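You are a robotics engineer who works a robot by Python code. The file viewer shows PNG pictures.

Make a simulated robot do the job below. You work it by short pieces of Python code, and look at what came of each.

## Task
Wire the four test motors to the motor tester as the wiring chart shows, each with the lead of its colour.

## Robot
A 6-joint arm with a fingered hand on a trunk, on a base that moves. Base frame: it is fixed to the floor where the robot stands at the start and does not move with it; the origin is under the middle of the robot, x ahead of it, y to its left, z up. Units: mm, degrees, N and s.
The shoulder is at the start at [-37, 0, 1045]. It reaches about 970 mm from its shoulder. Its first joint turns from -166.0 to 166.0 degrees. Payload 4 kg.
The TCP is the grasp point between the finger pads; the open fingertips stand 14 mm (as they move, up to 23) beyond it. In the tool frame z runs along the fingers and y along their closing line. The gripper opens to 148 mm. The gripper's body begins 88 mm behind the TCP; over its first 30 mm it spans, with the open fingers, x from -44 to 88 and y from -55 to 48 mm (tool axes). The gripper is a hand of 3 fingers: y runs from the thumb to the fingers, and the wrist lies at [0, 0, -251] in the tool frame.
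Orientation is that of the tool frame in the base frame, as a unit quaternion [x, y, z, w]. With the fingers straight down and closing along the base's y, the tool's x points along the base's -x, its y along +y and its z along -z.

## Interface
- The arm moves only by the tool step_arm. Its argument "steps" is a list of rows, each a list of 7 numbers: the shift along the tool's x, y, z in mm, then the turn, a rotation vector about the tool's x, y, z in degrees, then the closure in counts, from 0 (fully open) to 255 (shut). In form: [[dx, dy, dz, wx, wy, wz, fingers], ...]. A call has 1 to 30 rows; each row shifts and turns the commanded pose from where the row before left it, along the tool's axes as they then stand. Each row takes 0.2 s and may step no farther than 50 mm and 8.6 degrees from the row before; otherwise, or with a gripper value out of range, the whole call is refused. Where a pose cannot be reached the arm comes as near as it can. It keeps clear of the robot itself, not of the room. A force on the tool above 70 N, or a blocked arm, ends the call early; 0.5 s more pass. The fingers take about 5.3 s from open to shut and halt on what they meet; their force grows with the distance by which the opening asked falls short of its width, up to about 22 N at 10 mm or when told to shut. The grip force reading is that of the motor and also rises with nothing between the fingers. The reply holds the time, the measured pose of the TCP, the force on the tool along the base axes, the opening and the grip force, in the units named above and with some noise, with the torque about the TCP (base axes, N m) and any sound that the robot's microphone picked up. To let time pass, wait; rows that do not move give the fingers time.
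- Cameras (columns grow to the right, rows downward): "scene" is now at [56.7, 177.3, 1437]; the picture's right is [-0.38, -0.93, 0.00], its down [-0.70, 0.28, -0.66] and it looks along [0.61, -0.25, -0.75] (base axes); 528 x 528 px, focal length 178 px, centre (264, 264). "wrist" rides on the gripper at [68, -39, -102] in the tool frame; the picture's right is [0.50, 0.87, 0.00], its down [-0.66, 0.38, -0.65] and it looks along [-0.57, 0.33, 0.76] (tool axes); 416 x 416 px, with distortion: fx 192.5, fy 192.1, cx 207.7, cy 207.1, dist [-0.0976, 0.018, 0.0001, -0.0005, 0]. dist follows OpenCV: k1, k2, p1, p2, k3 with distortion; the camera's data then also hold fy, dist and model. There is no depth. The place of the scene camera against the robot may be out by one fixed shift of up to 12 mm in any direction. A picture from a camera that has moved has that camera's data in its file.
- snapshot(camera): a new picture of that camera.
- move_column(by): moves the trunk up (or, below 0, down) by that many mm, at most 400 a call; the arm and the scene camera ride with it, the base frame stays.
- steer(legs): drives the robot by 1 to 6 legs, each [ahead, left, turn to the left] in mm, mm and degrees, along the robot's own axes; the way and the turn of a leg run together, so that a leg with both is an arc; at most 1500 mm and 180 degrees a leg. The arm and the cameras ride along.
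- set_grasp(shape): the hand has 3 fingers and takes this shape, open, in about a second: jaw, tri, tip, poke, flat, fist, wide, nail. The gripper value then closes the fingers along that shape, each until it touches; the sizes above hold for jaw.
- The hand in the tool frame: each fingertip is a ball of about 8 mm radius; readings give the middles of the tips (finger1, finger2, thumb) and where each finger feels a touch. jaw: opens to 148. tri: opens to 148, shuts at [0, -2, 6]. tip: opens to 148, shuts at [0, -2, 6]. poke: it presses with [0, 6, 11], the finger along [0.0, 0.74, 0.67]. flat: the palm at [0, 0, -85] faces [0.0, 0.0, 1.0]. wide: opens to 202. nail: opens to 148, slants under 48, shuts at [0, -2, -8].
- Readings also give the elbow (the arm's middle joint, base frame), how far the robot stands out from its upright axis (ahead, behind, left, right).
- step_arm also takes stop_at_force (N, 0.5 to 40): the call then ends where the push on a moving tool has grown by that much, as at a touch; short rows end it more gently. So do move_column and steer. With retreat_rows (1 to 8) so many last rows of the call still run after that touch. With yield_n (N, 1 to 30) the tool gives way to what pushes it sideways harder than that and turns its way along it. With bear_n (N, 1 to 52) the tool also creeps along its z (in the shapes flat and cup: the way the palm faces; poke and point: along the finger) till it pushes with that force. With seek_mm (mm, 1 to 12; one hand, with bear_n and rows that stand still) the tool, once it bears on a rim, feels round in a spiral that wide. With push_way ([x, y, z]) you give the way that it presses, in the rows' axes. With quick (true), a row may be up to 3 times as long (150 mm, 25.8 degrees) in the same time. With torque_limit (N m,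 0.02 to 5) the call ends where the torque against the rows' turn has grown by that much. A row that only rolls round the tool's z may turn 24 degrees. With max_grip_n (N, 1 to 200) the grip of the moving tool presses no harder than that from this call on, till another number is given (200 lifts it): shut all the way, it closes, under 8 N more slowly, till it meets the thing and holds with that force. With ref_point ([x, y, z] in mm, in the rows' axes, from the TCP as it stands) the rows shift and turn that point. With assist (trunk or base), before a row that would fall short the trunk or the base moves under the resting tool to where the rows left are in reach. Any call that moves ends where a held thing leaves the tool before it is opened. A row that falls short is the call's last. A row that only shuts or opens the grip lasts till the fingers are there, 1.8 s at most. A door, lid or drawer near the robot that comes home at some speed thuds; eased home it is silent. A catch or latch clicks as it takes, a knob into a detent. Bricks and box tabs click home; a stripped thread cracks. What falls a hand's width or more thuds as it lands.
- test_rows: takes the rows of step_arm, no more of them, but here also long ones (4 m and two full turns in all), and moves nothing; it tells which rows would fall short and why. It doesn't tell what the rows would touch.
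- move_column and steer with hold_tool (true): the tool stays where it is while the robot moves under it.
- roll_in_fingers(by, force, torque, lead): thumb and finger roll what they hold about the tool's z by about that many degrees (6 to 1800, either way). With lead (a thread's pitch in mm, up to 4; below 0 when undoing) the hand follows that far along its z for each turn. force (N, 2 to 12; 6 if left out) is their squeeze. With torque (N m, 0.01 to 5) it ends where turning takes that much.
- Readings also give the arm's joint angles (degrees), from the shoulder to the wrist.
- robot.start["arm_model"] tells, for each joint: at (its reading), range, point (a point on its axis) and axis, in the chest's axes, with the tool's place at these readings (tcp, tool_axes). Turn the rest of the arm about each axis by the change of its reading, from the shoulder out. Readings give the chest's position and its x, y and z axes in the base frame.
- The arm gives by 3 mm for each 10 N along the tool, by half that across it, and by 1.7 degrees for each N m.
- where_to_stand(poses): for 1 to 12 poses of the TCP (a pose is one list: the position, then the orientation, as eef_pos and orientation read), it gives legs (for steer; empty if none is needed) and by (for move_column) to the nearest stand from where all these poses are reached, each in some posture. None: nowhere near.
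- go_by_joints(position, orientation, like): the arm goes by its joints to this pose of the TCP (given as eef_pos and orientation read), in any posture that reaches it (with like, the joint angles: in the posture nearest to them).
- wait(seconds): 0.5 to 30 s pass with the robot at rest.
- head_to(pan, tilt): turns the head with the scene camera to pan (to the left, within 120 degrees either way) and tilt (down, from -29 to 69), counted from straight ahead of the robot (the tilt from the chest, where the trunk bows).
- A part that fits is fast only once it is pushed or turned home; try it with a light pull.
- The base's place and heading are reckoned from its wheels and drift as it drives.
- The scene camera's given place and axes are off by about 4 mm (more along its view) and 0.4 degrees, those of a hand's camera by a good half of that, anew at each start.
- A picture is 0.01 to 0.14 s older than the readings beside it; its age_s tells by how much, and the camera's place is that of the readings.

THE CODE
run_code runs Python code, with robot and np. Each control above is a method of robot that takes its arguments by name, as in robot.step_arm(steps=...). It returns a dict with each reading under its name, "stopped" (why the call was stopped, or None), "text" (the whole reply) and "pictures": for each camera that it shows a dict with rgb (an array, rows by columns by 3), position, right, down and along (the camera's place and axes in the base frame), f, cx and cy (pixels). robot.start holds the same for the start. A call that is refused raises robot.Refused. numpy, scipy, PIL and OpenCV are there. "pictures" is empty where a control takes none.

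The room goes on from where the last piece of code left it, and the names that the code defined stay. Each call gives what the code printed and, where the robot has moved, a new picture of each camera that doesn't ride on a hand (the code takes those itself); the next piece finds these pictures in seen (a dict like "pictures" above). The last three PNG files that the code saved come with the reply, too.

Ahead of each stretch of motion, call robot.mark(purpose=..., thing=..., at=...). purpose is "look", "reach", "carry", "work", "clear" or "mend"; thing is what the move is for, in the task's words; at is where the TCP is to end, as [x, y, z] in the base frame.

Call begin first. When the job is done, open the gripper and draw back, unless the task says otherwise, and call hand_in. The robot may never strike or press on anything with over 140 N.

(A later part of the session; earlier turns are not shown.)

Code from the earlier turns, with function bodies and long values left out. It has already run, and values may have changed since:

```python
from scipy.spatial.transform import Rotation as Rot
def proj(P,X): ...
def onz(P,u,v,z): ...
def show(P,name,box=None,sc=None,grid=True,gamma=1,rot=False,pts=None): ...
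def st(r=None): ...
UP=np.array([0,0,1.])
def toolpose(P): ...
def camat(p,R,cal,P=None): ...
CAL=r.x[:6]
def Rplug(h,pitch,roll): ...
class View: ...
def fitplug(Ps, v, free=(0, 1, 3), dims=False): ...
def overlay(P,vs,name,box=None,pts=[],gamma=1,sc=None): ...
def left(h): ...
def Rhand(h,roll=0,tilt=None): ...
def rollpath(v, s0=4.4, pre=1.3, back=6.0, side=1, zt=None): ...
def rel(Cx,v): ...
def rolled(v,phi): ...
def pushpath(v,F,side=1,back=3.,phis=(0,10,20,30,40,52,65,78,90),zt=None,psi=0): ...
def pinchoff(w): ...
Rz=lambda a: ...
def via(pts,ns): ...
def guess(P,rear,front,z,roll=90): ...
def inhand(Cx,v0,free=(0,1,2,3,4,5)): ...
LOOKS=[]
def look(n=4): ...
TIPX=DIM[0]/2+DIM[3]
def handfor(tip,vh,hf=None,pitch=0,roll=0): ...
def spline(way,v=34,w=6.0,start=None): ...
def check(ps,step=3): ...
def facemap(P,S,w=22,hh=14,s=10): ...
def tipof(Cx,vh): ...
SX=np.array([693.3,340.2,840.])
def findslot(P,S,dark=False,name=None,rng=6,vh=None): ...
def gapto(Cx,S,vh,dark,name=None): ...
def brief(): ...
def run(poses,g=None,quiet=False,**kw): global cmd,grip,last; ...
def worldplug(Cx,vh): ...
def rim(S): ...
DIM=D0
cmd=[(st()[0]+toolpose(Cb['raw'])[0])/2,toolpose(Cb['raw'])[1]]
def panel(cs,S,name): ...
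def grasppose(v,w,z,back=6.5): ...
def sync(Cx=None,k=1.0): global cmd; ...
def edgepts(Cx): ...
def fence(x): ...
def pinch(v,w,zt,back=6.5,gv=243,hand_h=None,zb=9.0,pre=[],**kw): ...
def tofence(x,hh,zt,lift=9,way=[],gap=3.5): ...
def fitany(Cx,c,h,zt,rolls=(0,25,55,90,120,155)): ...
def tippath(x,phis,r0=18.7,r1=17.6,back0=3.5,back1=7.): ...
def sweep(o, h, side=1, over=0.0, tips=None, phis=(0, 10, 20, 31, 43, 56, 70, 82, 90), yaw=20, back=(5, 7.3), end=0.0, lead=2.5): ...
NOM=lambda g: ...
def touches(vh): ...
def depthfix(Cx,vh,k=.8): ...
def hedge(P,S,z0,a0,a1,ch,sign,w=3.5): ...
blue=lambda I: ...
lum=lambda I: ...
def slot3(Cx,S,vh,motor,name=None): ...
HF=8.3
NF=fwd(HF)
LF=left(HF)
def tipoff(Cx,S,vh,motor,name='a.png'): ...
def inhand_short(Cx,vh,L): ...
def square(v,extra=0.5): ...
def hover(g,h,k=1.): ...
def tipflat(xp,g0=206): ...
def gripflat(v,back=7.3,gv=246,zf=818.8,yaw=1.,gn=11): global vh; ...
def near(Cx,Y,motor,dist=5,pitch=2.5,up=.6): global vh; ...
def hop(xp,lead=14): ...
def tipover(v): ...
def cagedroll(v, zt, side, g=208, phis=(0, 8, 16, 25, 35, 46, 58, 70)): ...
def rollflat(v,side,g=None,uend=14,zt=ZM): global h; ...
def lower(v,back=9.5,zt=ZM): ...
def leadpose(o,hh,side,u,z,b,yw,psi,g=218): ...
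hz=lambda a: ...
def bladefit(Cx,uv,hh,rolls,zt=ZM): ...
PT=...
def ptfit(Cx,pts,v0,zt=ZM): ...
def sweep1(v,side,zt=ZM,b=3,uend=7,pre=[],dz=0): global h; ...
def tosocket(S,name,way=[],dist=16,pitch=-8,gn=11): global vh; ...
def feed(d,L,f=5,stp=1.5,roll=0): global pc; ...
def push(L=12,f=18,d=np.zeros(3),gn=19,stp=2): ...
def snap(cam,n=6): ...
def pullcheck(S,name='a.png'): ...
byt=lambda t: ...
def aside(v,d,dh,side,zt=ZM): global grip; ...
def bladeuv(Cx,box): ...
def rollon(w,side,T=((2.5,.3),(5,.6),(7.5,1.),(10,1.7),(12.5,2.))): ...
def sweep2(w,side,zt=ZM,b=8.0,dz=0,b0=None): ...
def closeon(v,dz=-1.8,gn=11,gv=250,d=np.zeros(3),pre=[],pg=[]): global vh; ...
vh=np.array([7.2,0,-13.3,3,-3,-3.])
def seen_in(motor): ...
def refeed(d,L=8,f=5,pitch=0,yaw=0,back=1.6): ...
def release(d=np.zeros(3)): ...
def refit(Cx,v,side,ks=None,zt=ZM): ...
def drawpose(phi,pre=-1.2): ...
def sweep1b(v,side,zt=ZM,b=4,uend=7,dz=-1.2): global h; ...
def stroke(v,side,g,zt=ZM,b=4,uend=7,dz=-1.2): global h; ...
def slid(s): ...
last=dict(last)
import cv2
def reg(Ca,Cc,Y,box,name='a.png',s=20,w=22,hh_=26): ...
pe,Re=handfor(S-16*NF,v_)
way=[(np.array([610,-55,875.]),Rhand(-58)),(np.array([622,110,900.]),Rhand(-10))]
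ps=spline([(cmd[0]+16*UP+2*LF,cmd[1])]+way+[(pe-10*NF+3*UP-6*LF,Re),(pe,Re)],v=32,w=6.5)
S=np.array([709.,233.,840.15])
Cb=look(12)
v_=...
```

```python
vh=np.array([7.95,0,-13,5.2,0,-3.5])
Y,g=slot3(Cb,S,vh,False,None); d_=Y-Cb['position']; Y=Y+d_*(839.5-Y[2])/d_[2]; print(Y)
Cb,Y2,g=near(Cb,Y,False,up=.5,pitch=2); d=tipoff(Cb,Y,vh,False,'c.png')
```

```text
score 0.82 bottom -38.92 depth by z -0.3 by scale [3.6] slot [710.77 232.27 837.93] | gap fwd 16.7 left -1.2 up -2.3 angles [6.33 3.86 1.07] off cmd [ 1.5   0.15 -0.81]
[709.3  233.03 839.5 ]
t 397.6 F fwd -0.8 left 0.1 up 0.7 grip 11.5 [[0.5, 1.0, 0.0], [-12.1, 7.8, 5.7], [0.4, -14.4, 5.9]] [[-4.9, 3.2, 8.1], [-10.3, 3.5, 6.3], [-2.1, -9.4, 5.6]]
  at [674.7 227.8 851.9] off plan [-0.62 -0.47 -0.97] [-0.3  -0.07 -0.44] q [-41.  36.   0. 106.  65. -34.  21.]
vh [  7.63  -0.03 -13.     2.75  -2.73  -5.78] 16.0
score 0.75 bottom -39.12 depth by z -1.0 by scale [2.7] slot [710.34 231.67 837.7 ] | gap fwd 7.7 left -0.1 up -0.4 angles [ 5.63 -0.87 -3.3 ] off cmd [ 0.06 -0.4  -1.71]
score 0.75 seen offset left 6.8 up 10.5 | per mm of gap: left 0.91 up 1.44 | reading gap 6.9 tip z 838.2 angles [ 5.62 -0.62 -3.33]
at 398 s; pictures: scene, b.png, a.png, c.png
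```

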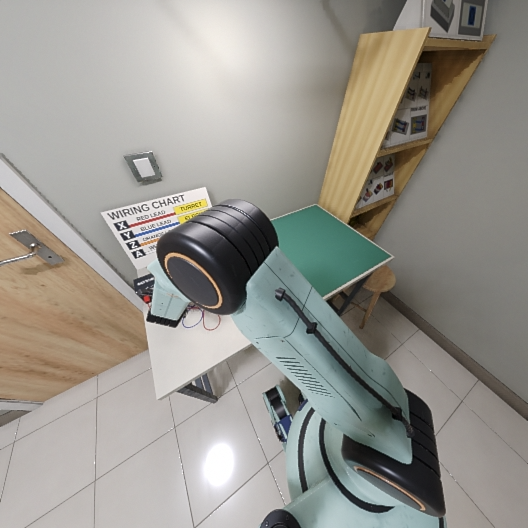

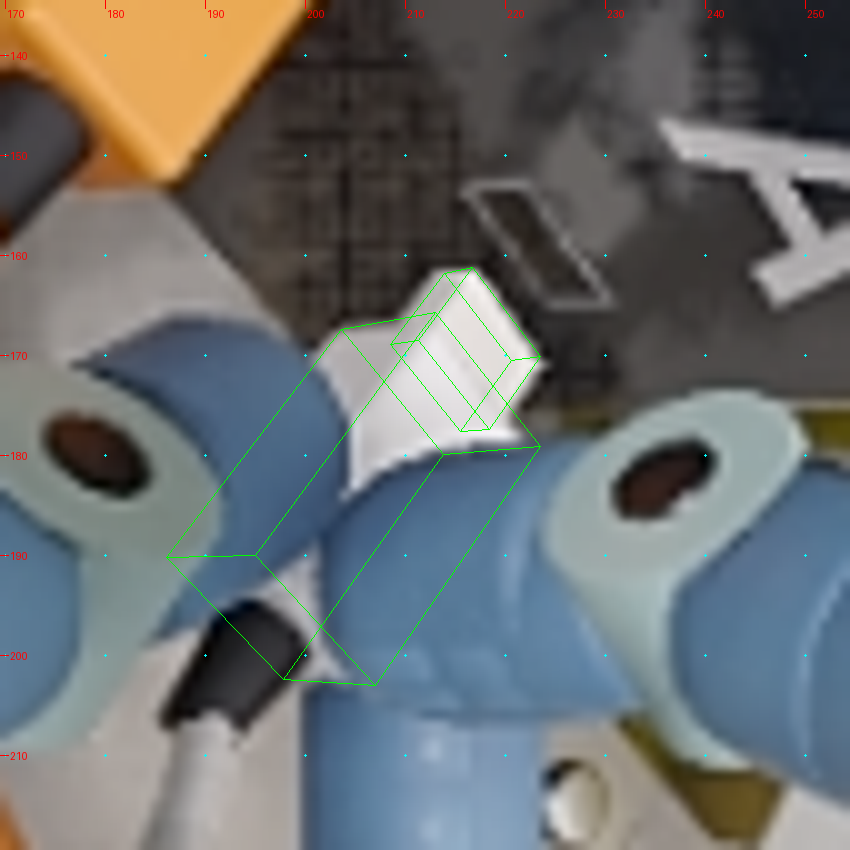

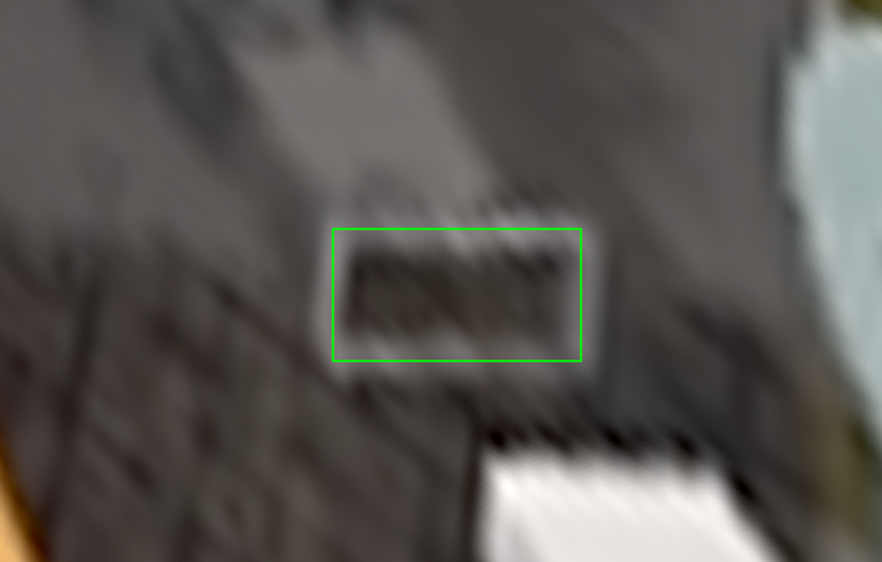

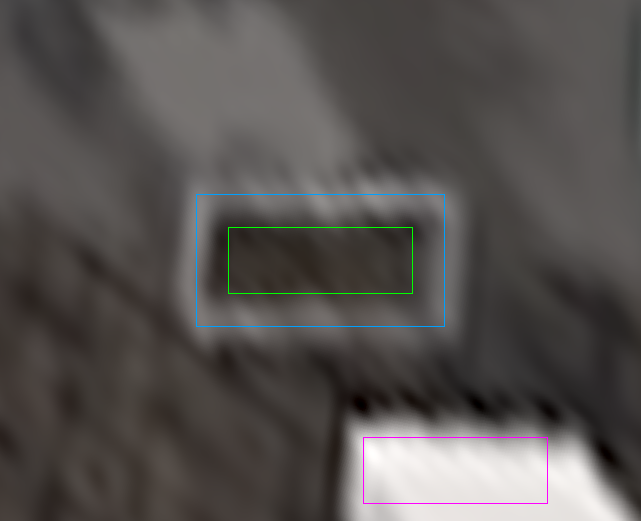

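```python
pc=(toolpose(LOOKS[-1]['raw'])[0]+st()[0])/2
p0,R=cmd[0].copy(),cmd[1];t=p0+(R@Rhand(0).T)@(vh[:3]+Rplug(*vh[3:6])@[TIPX,0,0]);A=Rot.from_rotvec(-LF*2.5+UP*2.5+NF*1,degrees=True).as_matrix();p1=t+A@(p0-t);pc=pc+p1-p0
d=1.3*LF+1.6*UP
run([(p1+d*min(1,(i+1)/1.5)+NF*12*(i+1)/8,A@R) for i in range(8)],stop_at_force=5)
Cb=seen_in(False); reg(LOOKS[-2],LOOKS[-1],Y,(-12,4,23.5,11),'c.png')
```

```text
t 399.2 F fwd -0.4 left -0.1 up 1.0 grip 10.8 [[1.7, 1.4, 0.8], [-12.4, 8.1, 5.8], [0.4, -14.4, 5.9]] [None, [-10.3, 2.5, 5.8], [-2.4, -9.1, 6.2]]
   >> stopped in row 6: the force on the tool changed by as much as was asked; the commanded pose now lies on the row's line, as far along as the tool got
  at [681.5 228.1 853.1] off plan [-5.16 -1.69 -0.16] [-0.2  -0.02 -0.19] q [-39.  36.   0. 107.  55. -35.  29.]
score 0.71 seen offset left 1.0 up 0.2 | per mm of gap: left 0.76 up 1.26 | reading gap 1.4 tip z 841.3 angles [8.57 5.53 0.5 ]
moved 6.4 1.0 2.1
reg 0.8811162114143372 [ 0.  -0.8]
at 399 s; pictures: scene, a.png, b.png, c.png
```

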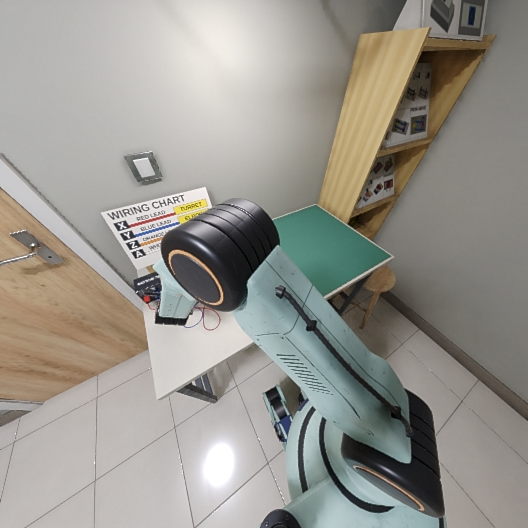

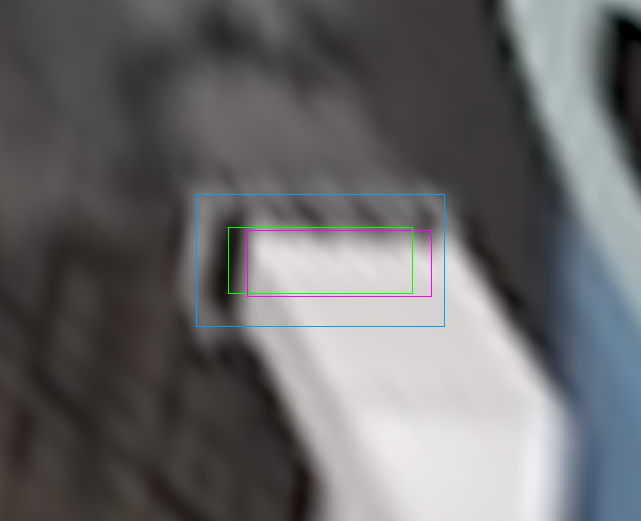

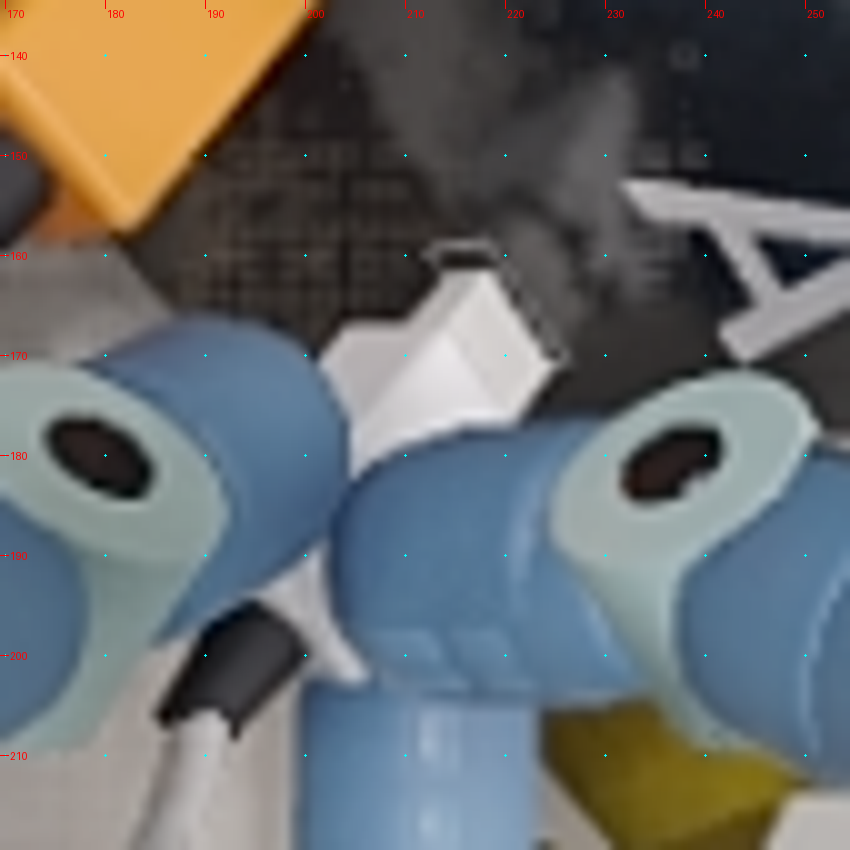

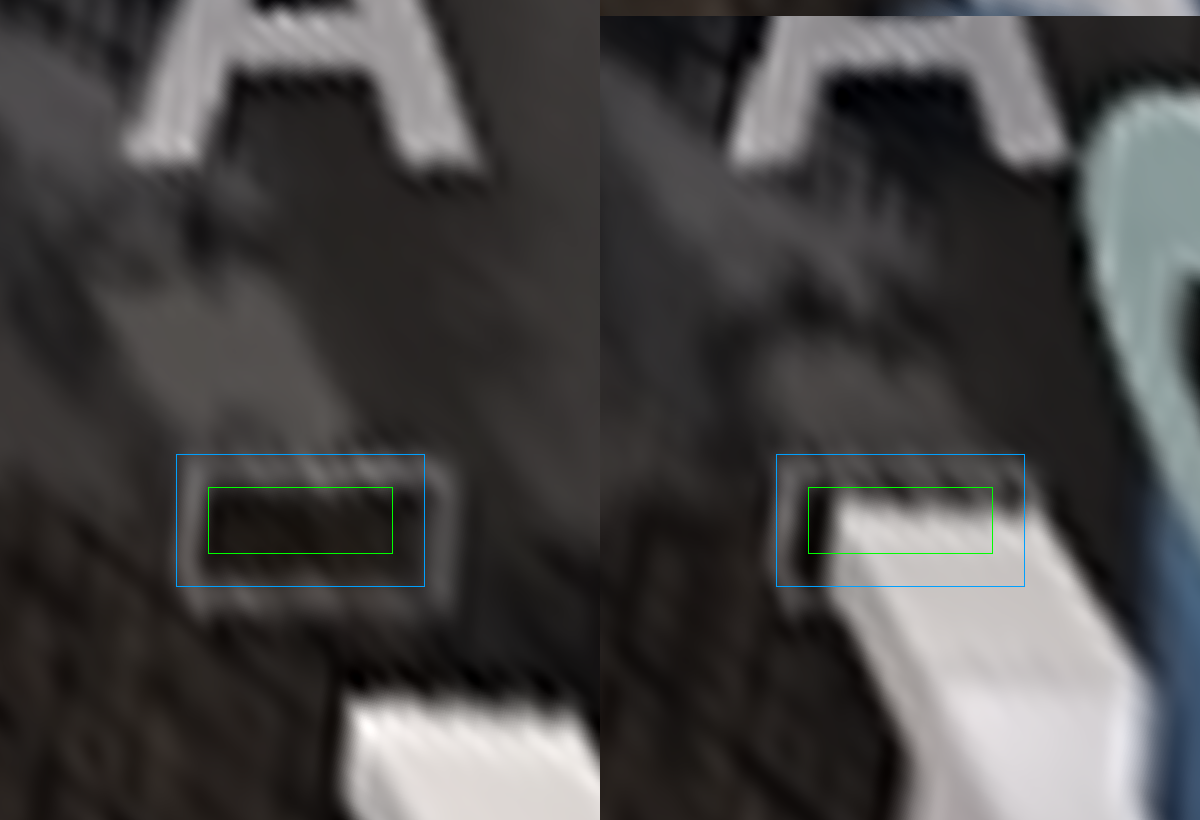

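```python
refeed(1.0*LF-.2*UP,L=7,pitch=-1.5,back=1.2); Cb=seen_in(False)
```

```text
t 401.1 F fwd -1.9 left 0.5 up 0.4 grip 11.6 [[1.7, 1.4, 0.8], [-12.6, 5.9, 6.5], [0.4, -14.4, 5.9]] [[-1.5, -0.4, 9.2], [-9.5, 3.6, 6.6], [-1.9, -9.5, 6.7]]
   >> stopped in row 7: the force on the tool changed by as much as was asked; the commanded pose now lies on the row's line, as far along as the tool got
  at [682.3 229.6 854.8] off plan [-6.3  -0.55  1.17] [-0.34  0.11 -0.21] q [-39.  35.   0. 106.  58. -32.  25.]
score 0.59 seen offset left -0.8 up -1.1 | per mm of gap: left 0.80 up 1.37 | reading gap 0.2 tip z 839.5 angles [ 5.28 -3.56  1.6 ]
moved 7.7 2.2 3.7
at 401 s; pictures: scene, a.png, b.png
```

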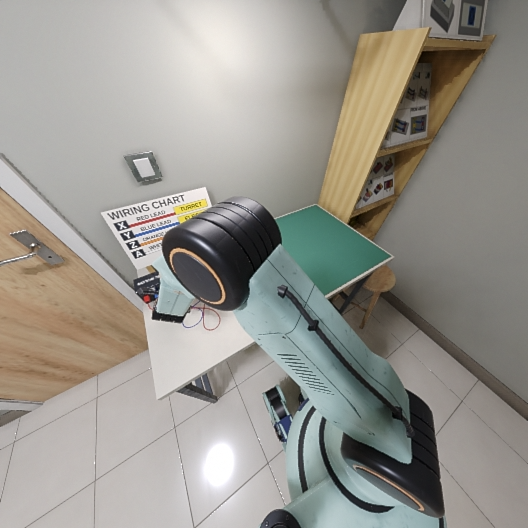

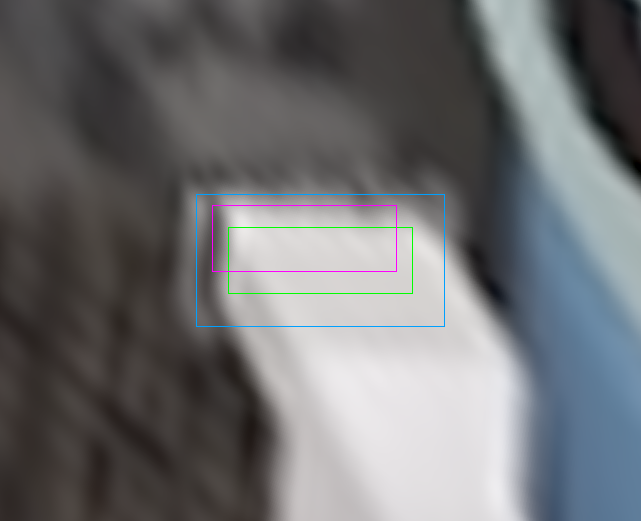

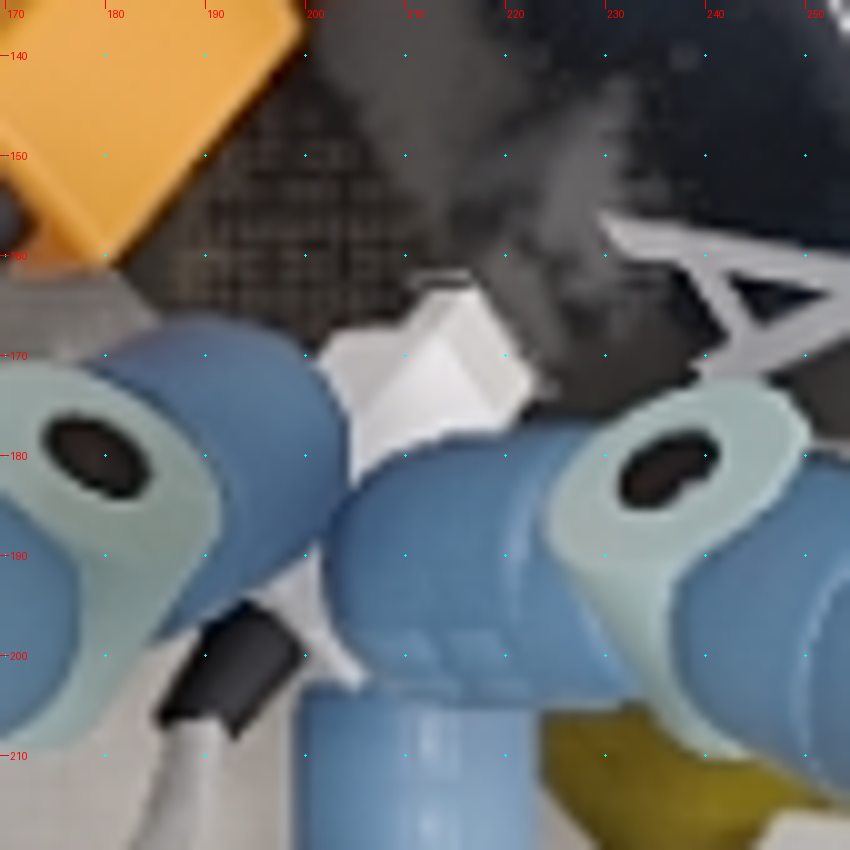

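```python
Cb=push(13,19,d=-1.5*UP)
```

```text
t 402.8 F fwd -16.8 left 1.7 up 3.7 grip 19.0 [[-1.3, -0.2, -2.6], [-11.2, 7.4, 4.9], [0.6, -14.4, 4.8]] [[-7.8, 0.9, 4.8], [-9.1, 3.2, 4.7], [-3.0, -9.5, 4.5]]
  at [686.3 230.6 852.5] off plan [-8.86 -0.88 -0.8 ] [-0.39  0.36  0.02] q [-39.  36.   0. 104.  59. -31.  24.]
moved 11.3 3.2 1.8
at 403 s; pictures: scene, b.png, a.png
```

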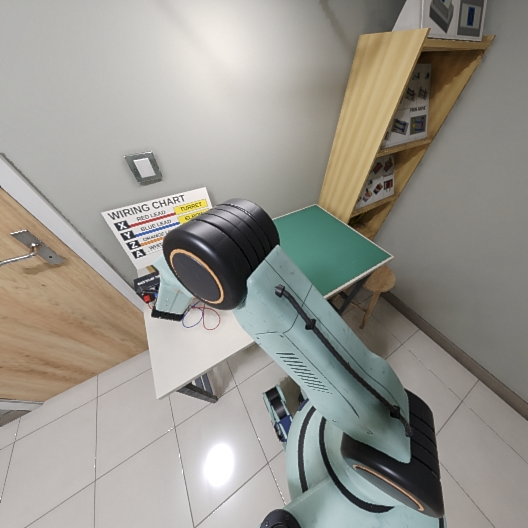

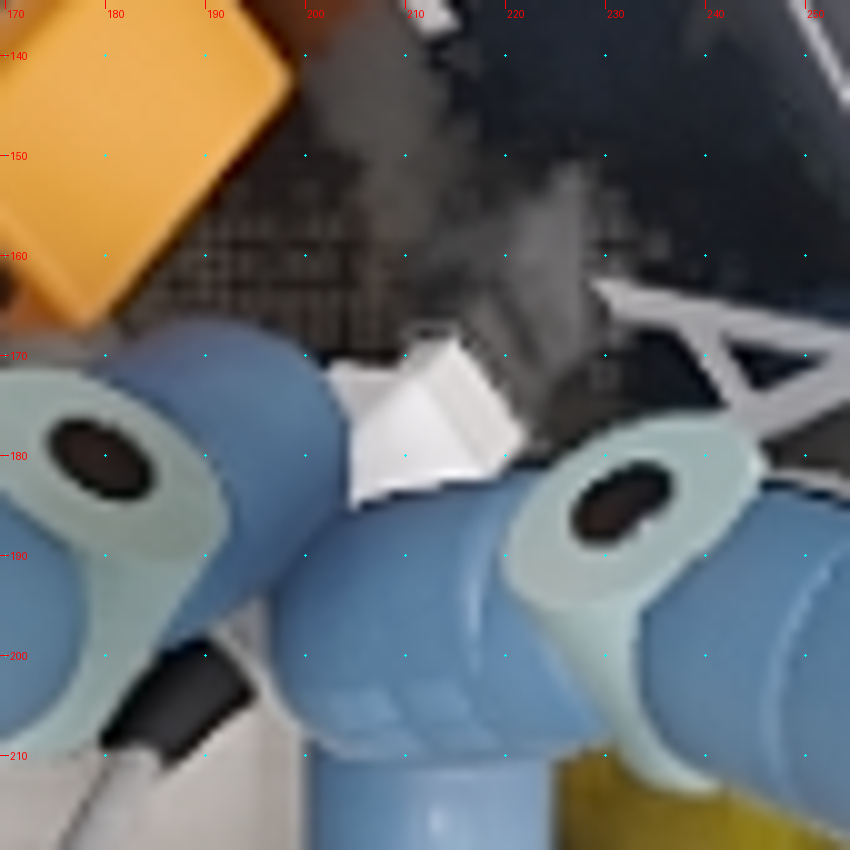

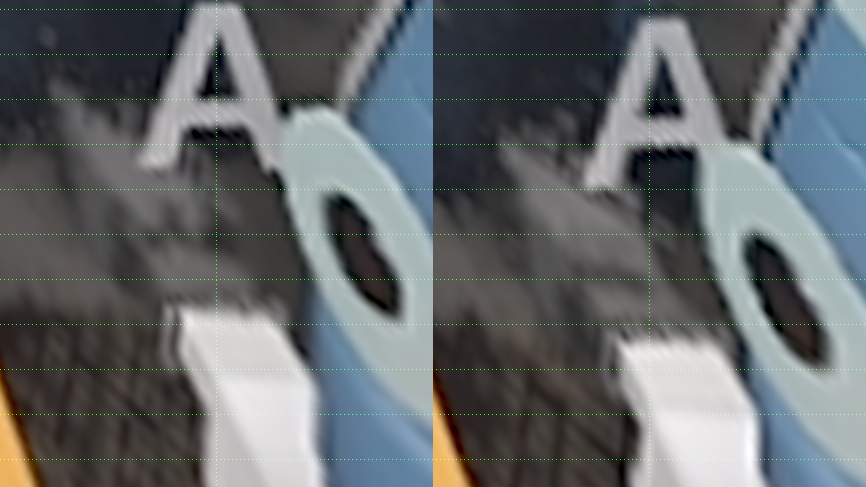

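```python
print(PT)
show(Cb,'a.png',(172,155,232,225),14,gamma=1.3); show(LOOKS[-3],'b.png',(172,155,232,225),14,gamma=1.3)
for v0 in ([5,-1,-13,5,6,-3],[5,-1,-14,0,3,-6],[5,-2,-13,3,10,-3]):
    Q,v_,e=inhand(Cb,np.array(v0,float),free=(0,1,3,4,5));print(v_,e,tipof(Cb,v_))
overlay(Q,[v_],'c.png',box=(172,155,232,225))
```

```text
{'tl': [np.float64(19.45), 4.6, 1.65], 'tr': [np.float64(19.45), -4.6, 1.65], 'fl': [11.4, 6.4, 5.3], 'fr': [11.4, -6.4, 5.3], 'rl': [-11.4, 6.4, 5.3], 'rr': [-11.4, -6.4, 5.3], 'se': [-23, 0, 0]}
[  3.02  -0.22 -13.    -6.21  -2.29  -7.75] 15.7 (array([707.47, 232.53, 838.72]), array([-0.35, -0.42, -4.03]))
[  3.52  -0.82 -14.    -5.65  -1.74  -7.04] 15.8 (array([708.07, 232.22, 837.91]), array([ 0.17,  0.17, -3.33]))
[  2.95  -0.3  -13.    -6.67  -2.27  -8.7 ] 15.9 (array([707.41, 232.28, 838.71]), array([-0.81, -0.43, -4.97]))
at 403 s; pictures: a.png, b.png, c.png
```

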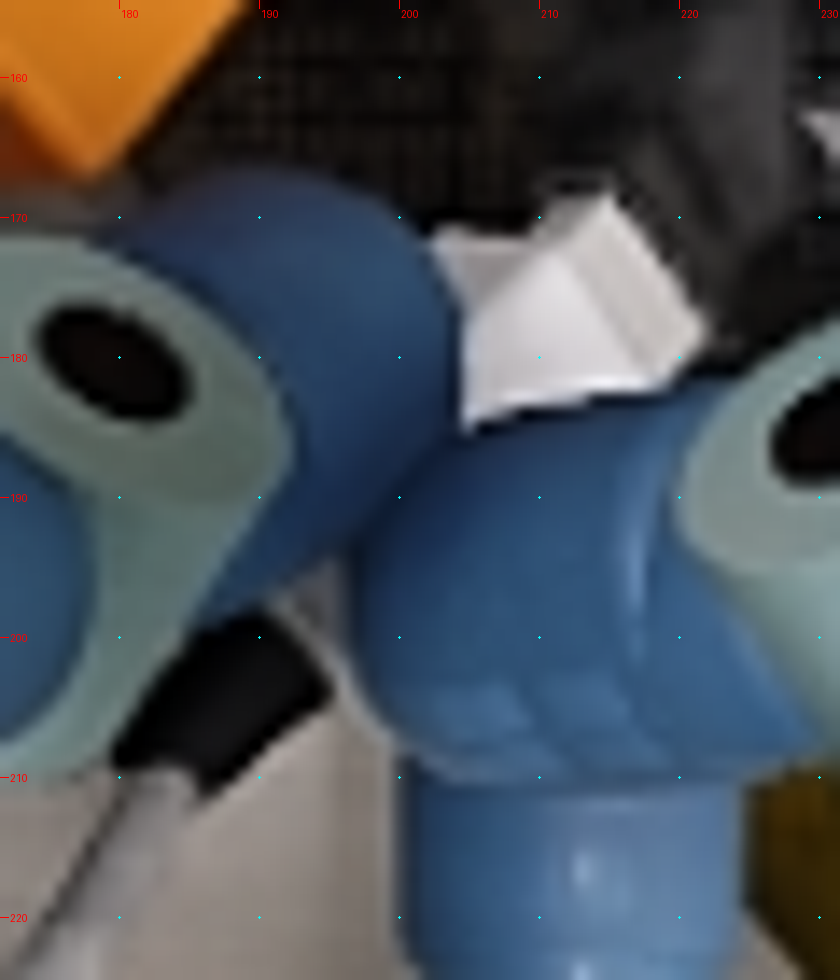

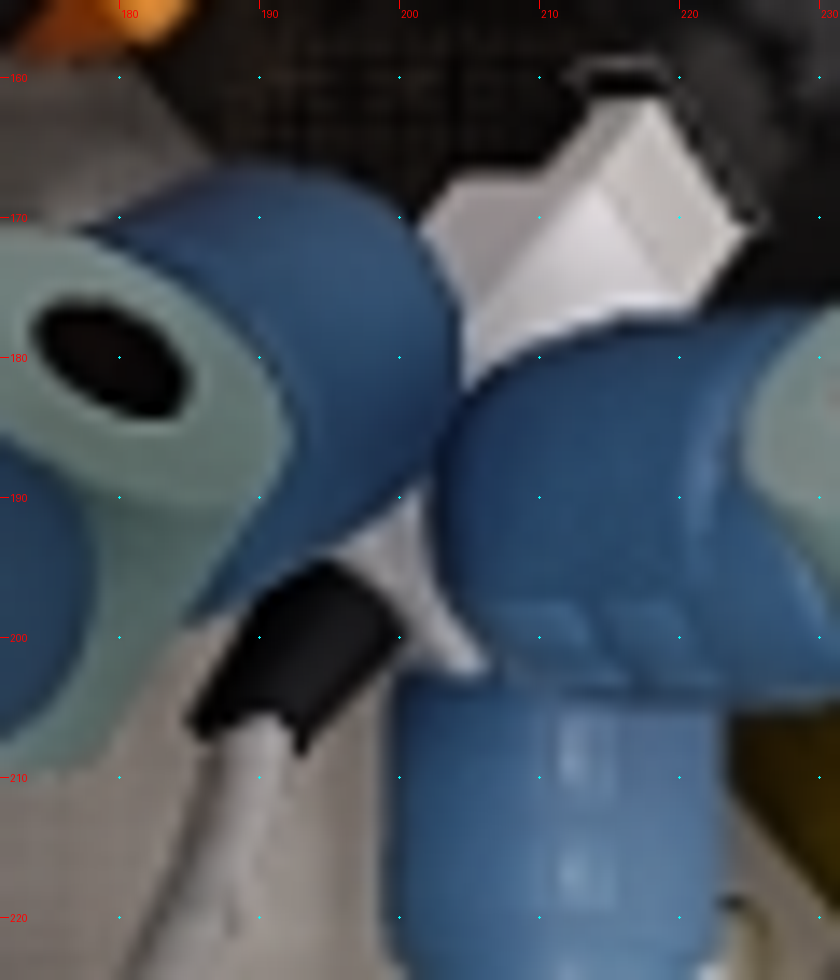

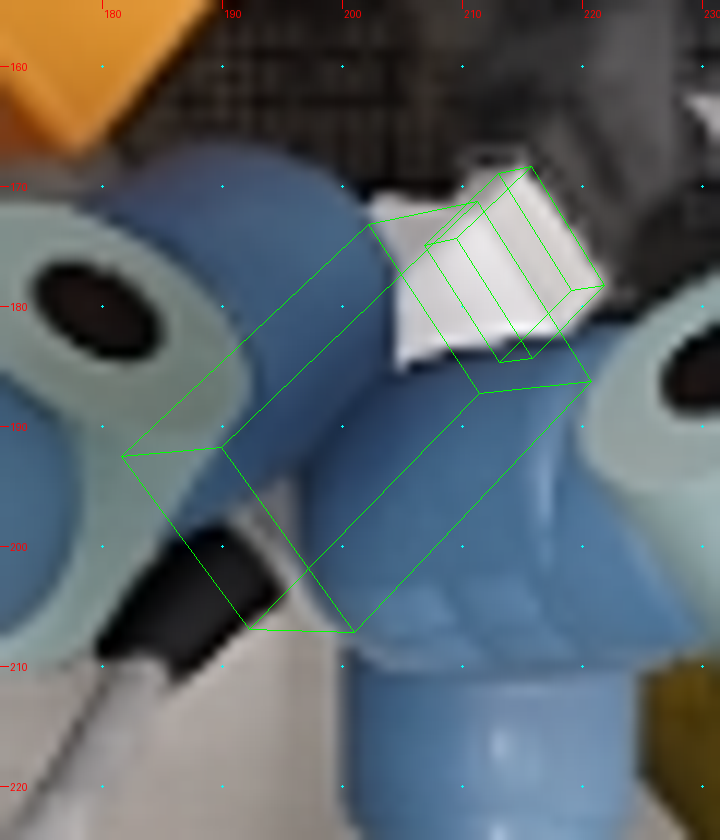

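```python
from scipy.optimize import least_squares
PT2=dict(PT);PT2['flb']=[11.4,6.4,-5.3]
def ph(Cx,pts,edge,v0):
    Q=camat(np.zeros(3),Rhand(0),CAL,Cx)
    def mk(x): return np.array([x[0],x[1],v0[2],x[2],x[3],x[4]])
    def f(x):
        v=mk(x);Rp=Rplug(*v[3:6]);r=[(proj(Q,v[:3]+Rp@PT2[k])-uv) for k,uv in pts.items()]
        a,b=proj(Q,v[:3]+Rp@PT2['fl']),proj(Q,v[:3]+Rp@PT2['fr']);u=(b-a)/np.linalg.norm(b-a);e=np.array(edge)-a
        return np.r_[np.concatenate(r),u[0]*e[1]-u[1]*e[0]]
    r=least_squares(f,[v0[0],v0[1],*v0[3:6]]);v=mk(r.x);print(v,np.round(r.fun,1),tipof(Cx,v));return Q,v
Q,va=ph(LOOKS[-3],{'fl':(213.5,167.5),'flb':(203.8,167.2),'se':(189,207.2)},(220,176.5),[8,0,-13,4,0,-3])
Q,vb=ph(Cb,{'fl':(211,172.5),'flb':(202.5,170.9),'se':(182.7,210.5)},(217.7,181.5),[5,0,-13.5,4,0,-3])
overlay(Q,[vb],'c.png',box=(172,155,232,225))
```

```text
[  7.89   0.19 -13.    -1.1   -9.5    2.09] [ 0.8 -0.9 -0.3  0.5 -0.2  0.3 -0.2] (array([708.3 , 231.86, 837.64]), array([ 4.81, -5.32,  5.91]))
[  3.92  -0.28 -13.5   -3.46  -4.07   1.35] [ 1.1 -1.1 -0.5  0.6 -0.4  0.5 -0.1] (array([708.36, 233.55, 837.71]), array([ 2.51, -2.03,  4.97]))
at 403 s; pictures: c.png
```

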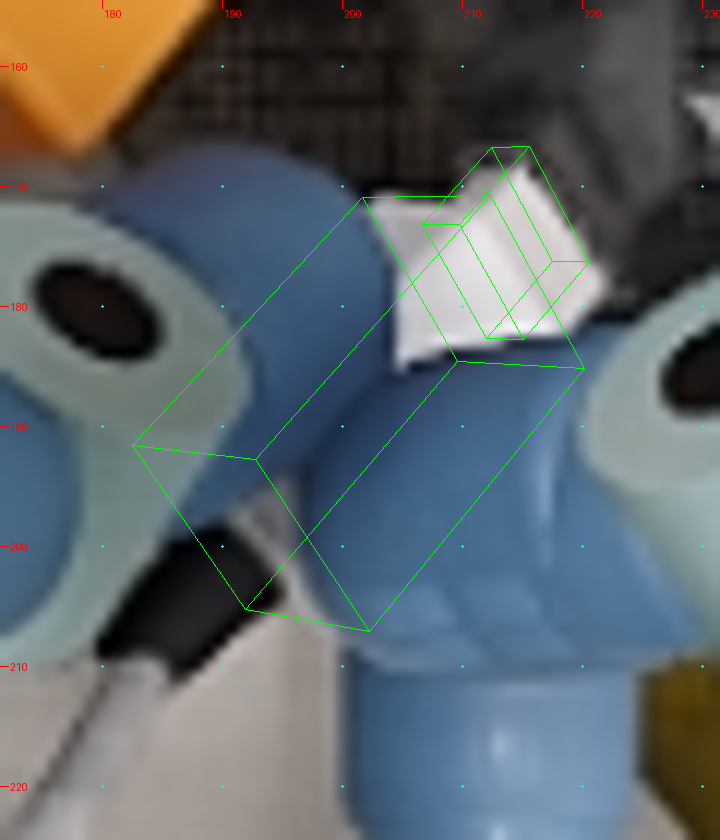

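```python
p0,R=cmd[0].copy(),cmd[1];d=3.6*UP-.6*LF
run([(p0+d*k,R) for k in (.35,.7,1,1)],255)
Cb=look();show(Cb,'b.png',(170,135,255,220),10,gamma=1);panel([LOOKS[-2],Cb],Y,'a.png');dd=(toolpose(Cb['raw'])[0]+st()[0])/2-pc;print('moved %.1f %.1f %.1f'%(dd@NF,dd@LF,dd[2]))
```

```text
t 404.0 F fwd -3.0 left 5.9 up 2.0 grip 19.4 [[-11.2, -6.5, -9.7], [2.2, 4.9, -0.2], [0.4, -7.2, 3.7]] [None, None, [-3.3, -6.3, 4.0]]
  at [694.  233.6 855.7] off plan [-1.25  2.72 -1.2 ] [-0.19  0.18  0.26] q [-39.  36.   0. 103.  60. -31.  23.]
moved 19.5 5.3 4.8
at 404 s; pictures: scene, b.png, a.png
```

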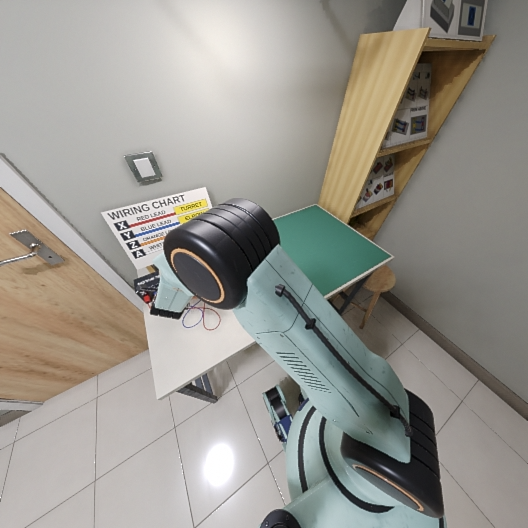

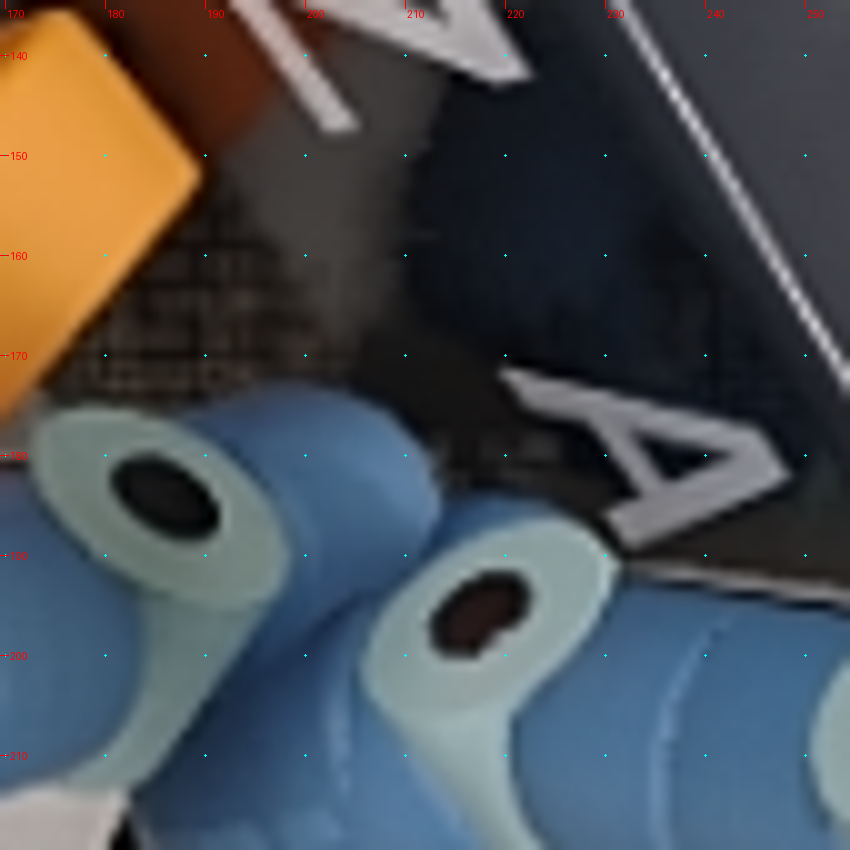

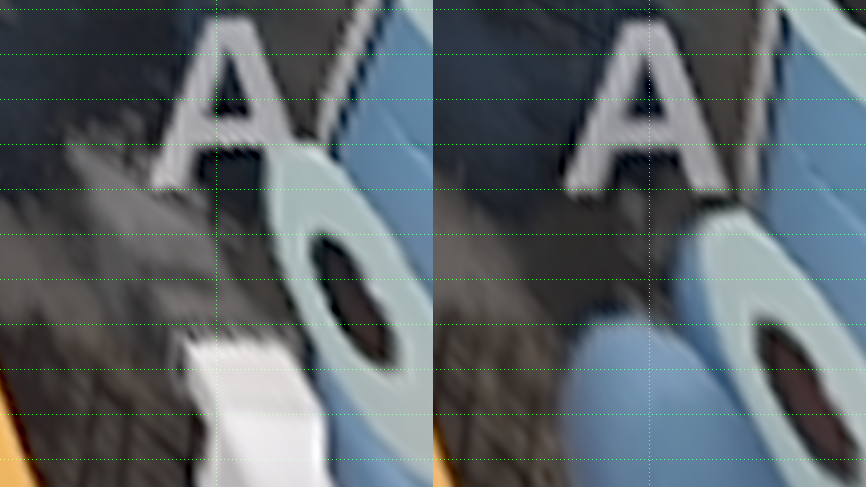

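```python
print(last['text'])
show(Cb,'a.png'); show(Cb,'b.png',(140,170,260,290),8); P=snap('scene',8); show(P,'c.png',(125,250,245,345),8)
p,R=toolpose(Cb['raw'])
for n,t in zip(('f1','f2','th'),last['fingertips']):
    q=p+R@np.array(t)-Y;print(n,'fwd %.1f left %.1f up %.1f'%(q@NF,q@LF,q[2]))
c=LOOKS[-2];p,R=toolpose(c['raw'])
for n,t in zip(('f1','f2','th'),c['L']['fingertips']):
    q=p+R@np.array(t)-Y;print(n,'fwd %.1f left %.1f up %.1f'%(q@NF,q@LF,q[2]))
c=LOOKS[-3];p,R=toolpose(c['raw'])
for n,t in zip(('f1','f2','th'),c['L']['fingertips']):
    q=p+R@np.array(t)-Y;print(n,'fwd %.1f left %.1f up %.1f'%(q@NF,q@LF,q[2]))
```

```text
time_s: 404.0
eef_pos: [694.0, 233.6, 855.7]
orientation: [0.864, 0.266, 0.423, 0.06]
force: [-3.8, 5.4, 2.0]
moment: [0.07, 0.03, 0.01]
finger_gap: 8.1
finger_force: 19.4
shape: tip
fingertips: [[-11.2, -6.5, -9.7], [2.2, 4.9, -0.2], [0.4, -7.2, 3.7]]
touch: [-, -, [-3.3, -6.3, 4.0]]
joint angles: [-38.6, 36.1, 0.0, 103.4, 59.9, -30.9, 22.9]
elbow: [351.6, 45.4, 1284.3]
joints allow a turn about the tool's z of: [150.0, -190.0]
trunk travel left (down, up): [-196.0, 120.0]
robot x, y, heading: [139.3, -108.3, -0.6]
stands out: [565.0, 310.0, 428.0, 260.0]
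chest position: [75.9, -109.2, 1050.4]
chest axes: [[0.9837, -0.0054, -0.1796], [0.0055, 1.0, -0.0003], [0.1796, -0.0007, 0.9837]]
head pan, tilt: [-22.2, 48.9]
f1 fwd -32.0 left 5.5 up 11.1
f2 fwd -13.8 left 1.1 up 18.2
th fwd -15.2 left 11.2 up 10.5
f1 fwd -27.5 left 1.9 up 12.9
f2 fwd -25.2 left -9.2 up 3.8
th fwd -24.7 left 15.5 up 4.8
f1 fwd -25.7 left 0.2 up 15.0
f2 fwd -28.2 left -10.0 up 2.8
th fwd -26.8 left 13.9 up 5.6
at 404 s; pictures: a.png, b.png, c.png
```

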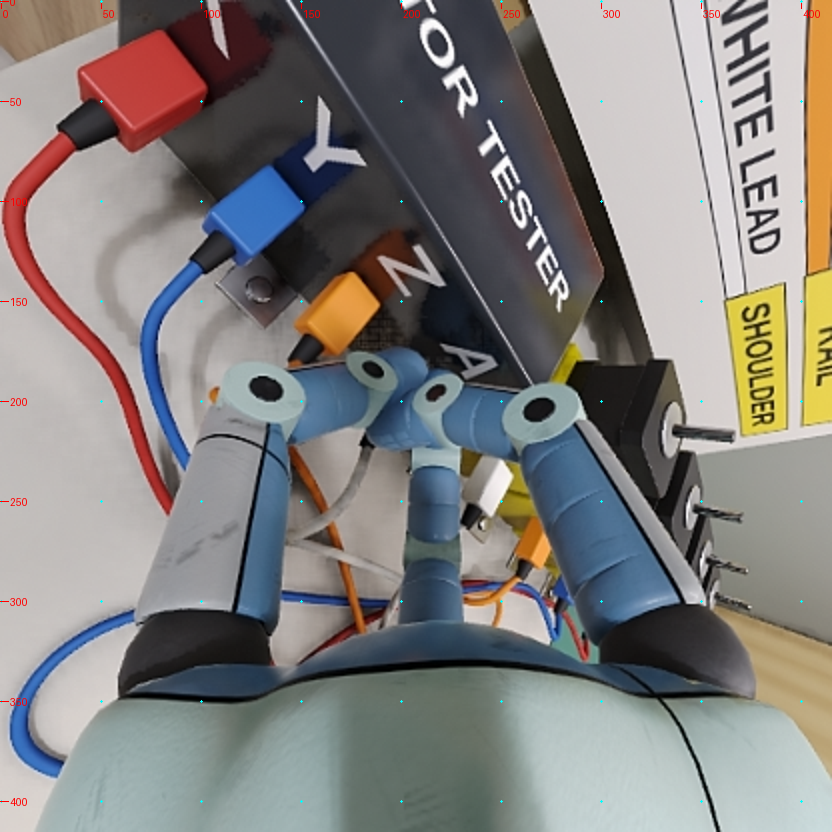

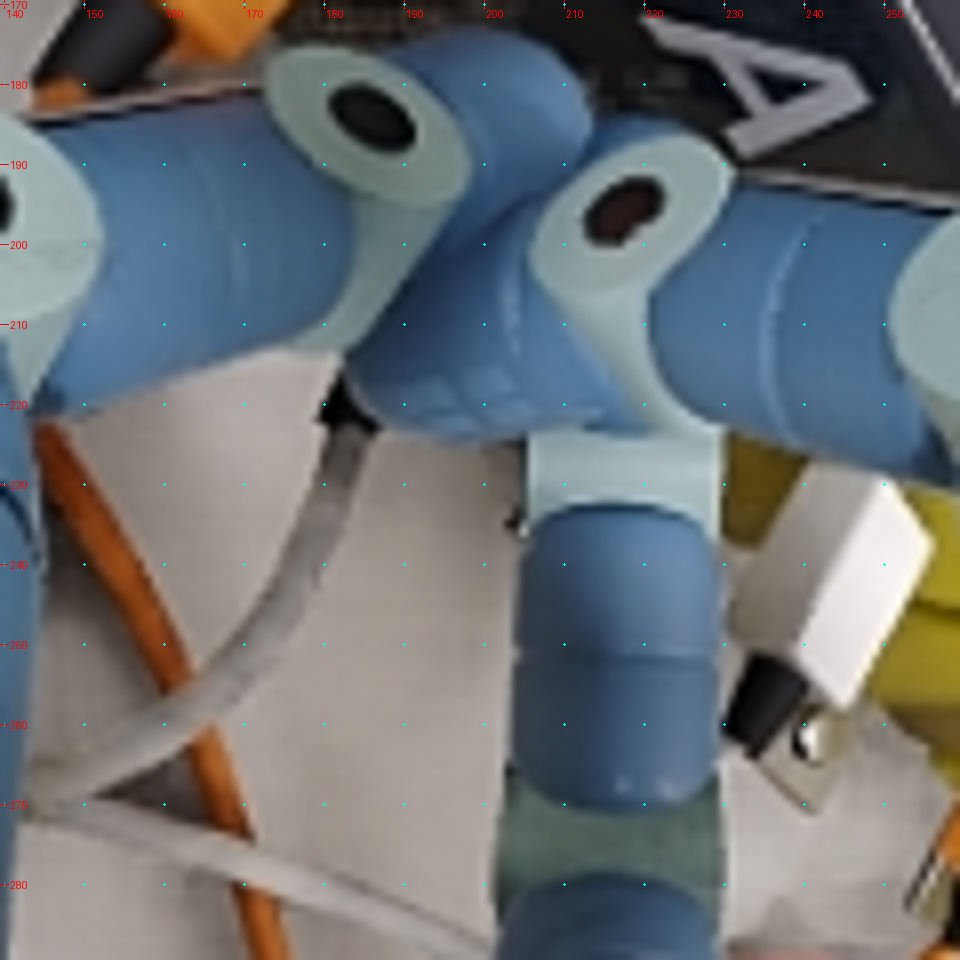

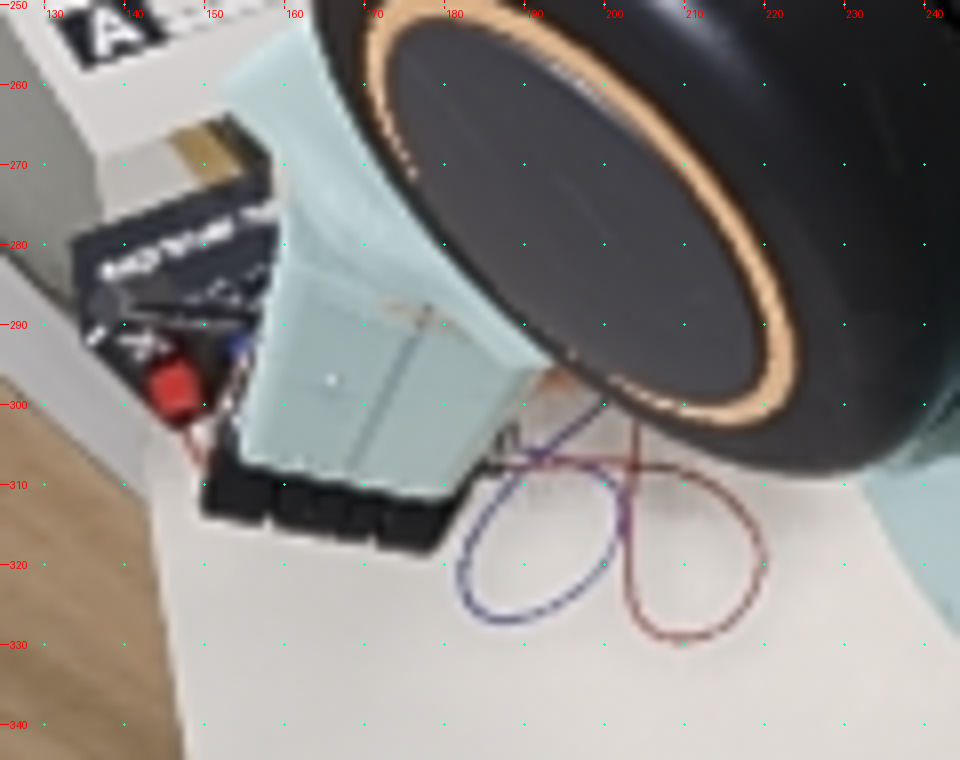

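```python
def letters(Cx,ref,Y):
    out=[]
    for l in (0,36.5,73):
        S_=Y+l*LF+27*UP;s=10
        A=facemap(ref,S_,w=10,hh=11,s=s).min(2).astype(np.float32);B=facemap(Cx,S_,w=16,hh=17,s=s).min(2).astype(np.float32)
        res=cv2.matchTemplate(B,A,cv2.TM_CCOEFF_NORMED);_,mx,_,loc=cv2.minMaxLoc(res);sh=(np.array(loc)-60)/s;out.append((S_,S_-sh[0]*LF-sh[1]*UP,mx))
    def f(d):
        r=[]
        for S_,X,m in out:
            ray=X-Cx['position'];c=Cx['position']+d;q=c+ray*((S_-c)@NF)/(ray@NF)-S_;r+=[q@LF,q[2]]
        return r
    r=least_squares(f,np.zeros(3));d=r.x;print('cam corr fwd %.1f left %.1f up %.1f'%(d@NF,d@LF,d[2]),np.round(r.fun,2),[round(o[2],2) for o in out]);return d
ref=LOOKS[-4];X0,sc=findslot(ref,Y,False,None,rng=3,vh=vh);print('slot in ref',X0-Y,sc)
se={-4:(189,207.2),-3:(188.7,207.3),-2:(182.7,210.5),-1:(183,222.7)}
for i in (-6,-5,-4,-3,-2,-1):
    c=LOOKS[i];d=letters(c,ref,Y);p,R=toolpose(c['raw'])
    print('   ',[(n,np.round([(p+d+R@np.array(t)-X0)@a for a in (NF,LF,UP)],1)) for n,t in zip(('f1','f2','th'),c['L']['fingertips'])])
    if i in se:
        print('    se',[np.round([(onz(c,*se[i],X0[2]+z-d[2])+d-X0)@a for a in (NF,LF,UP)],1) for z in (0,-3,-6)])
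```

```text
slot in ref [ 0.06 -0.4   0.  ] 0.55
cam corr fwd -0.0 left -0.5 up 0.1 [-0. -0.  0. -0.  0. -0.] [0.97, 0.99, 0.99]
    [('f1', array([-40.4,   0.7,  13.2])), ('f2', array([-44.9, -10.5,   2. ])), ('th', array([-42.1,  14.9,   3.5]))]
cam corr fwd 0.2 left -0.1 up 0.4 [-0.  0. -0.  0. -0.  0.] [0.96, 0.99, 0.99]
    [('f1', array([-33.5,  -0.6,  12.7])), ('f2', array([-35.2, -12.3,   2.8])), ('th', array([-32.8,  13.1,   3.6]))]
cam corr fwd 0.0 left 0.0 up 0.0 [0. 0. 0. 0. 0. 0.] [1.0, 1.0, 1.0]
    [('f1', array([-27.4,  -0.5,  13.5])), ('f2', array([-29.5, -12.6,   2.6])), ('th', array([-28.3,  13.2,   4.1]))]
    se [array([-42.3,   0.7,   0. ]), array([-41.1,  -1. ,  -3. ]), array([-39.9,  -2.8,  -6. ])]
cam corr fwd 0.4 left -0.1 up 0.7 [ 0.   -0.03  0.   -0.03 -0.    0.07] [0.9, 0.99, 0.99]
    [('f1', array([-25.3,   0.5,  15.7])), ('f2', array([-27.8,  -9.7,   3.5])), ('th', array([-26.4,  14.3,   6.3]))]
    se [array([-39.7,   0.4,   0. ]), array([-38.6,  -1.3,  -3. ]), array([-37.5,  -3.1,  -6. ])]
cam corr fwd 2.3 left -0.5 up 0.8 [ 0.    0.06  0.   -0.03 -0.   -0.03] [0.86, 0.97, 0.98]
    [('f1', array([-25.2,   1.8,  13.7])), ('f2', array([-23. ,  -9.3,   4.5])), ('th', array([-22.4,  15.5,   5.6]))]
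    se [array([-40.2,   4.6,   0. ]), array([-39.2,   2.9,  -3. ]), array([-38.3,   1.2,  -6. ])]
cam corr fwd 1.5 left -1.8 up 1.6 [ 0.   -0.03 -0.   -0.03 -0.    0.07] [0.95, 0.96, 0.98]
    [('f1', array([-30.5,   4.1,  12.7])), ('f2', array([-12.3,  -0.3,  19.8])), ('th', array([-13.7,   9.9,  12.1]))]
    se [array([-37.6,  -2.3,   0. ]), array([-36.8,  -4.2,  -3. ]), array([-36.,  -6.,  -6.])]
at 404 s; pictures: none, as the robot has not moved
```

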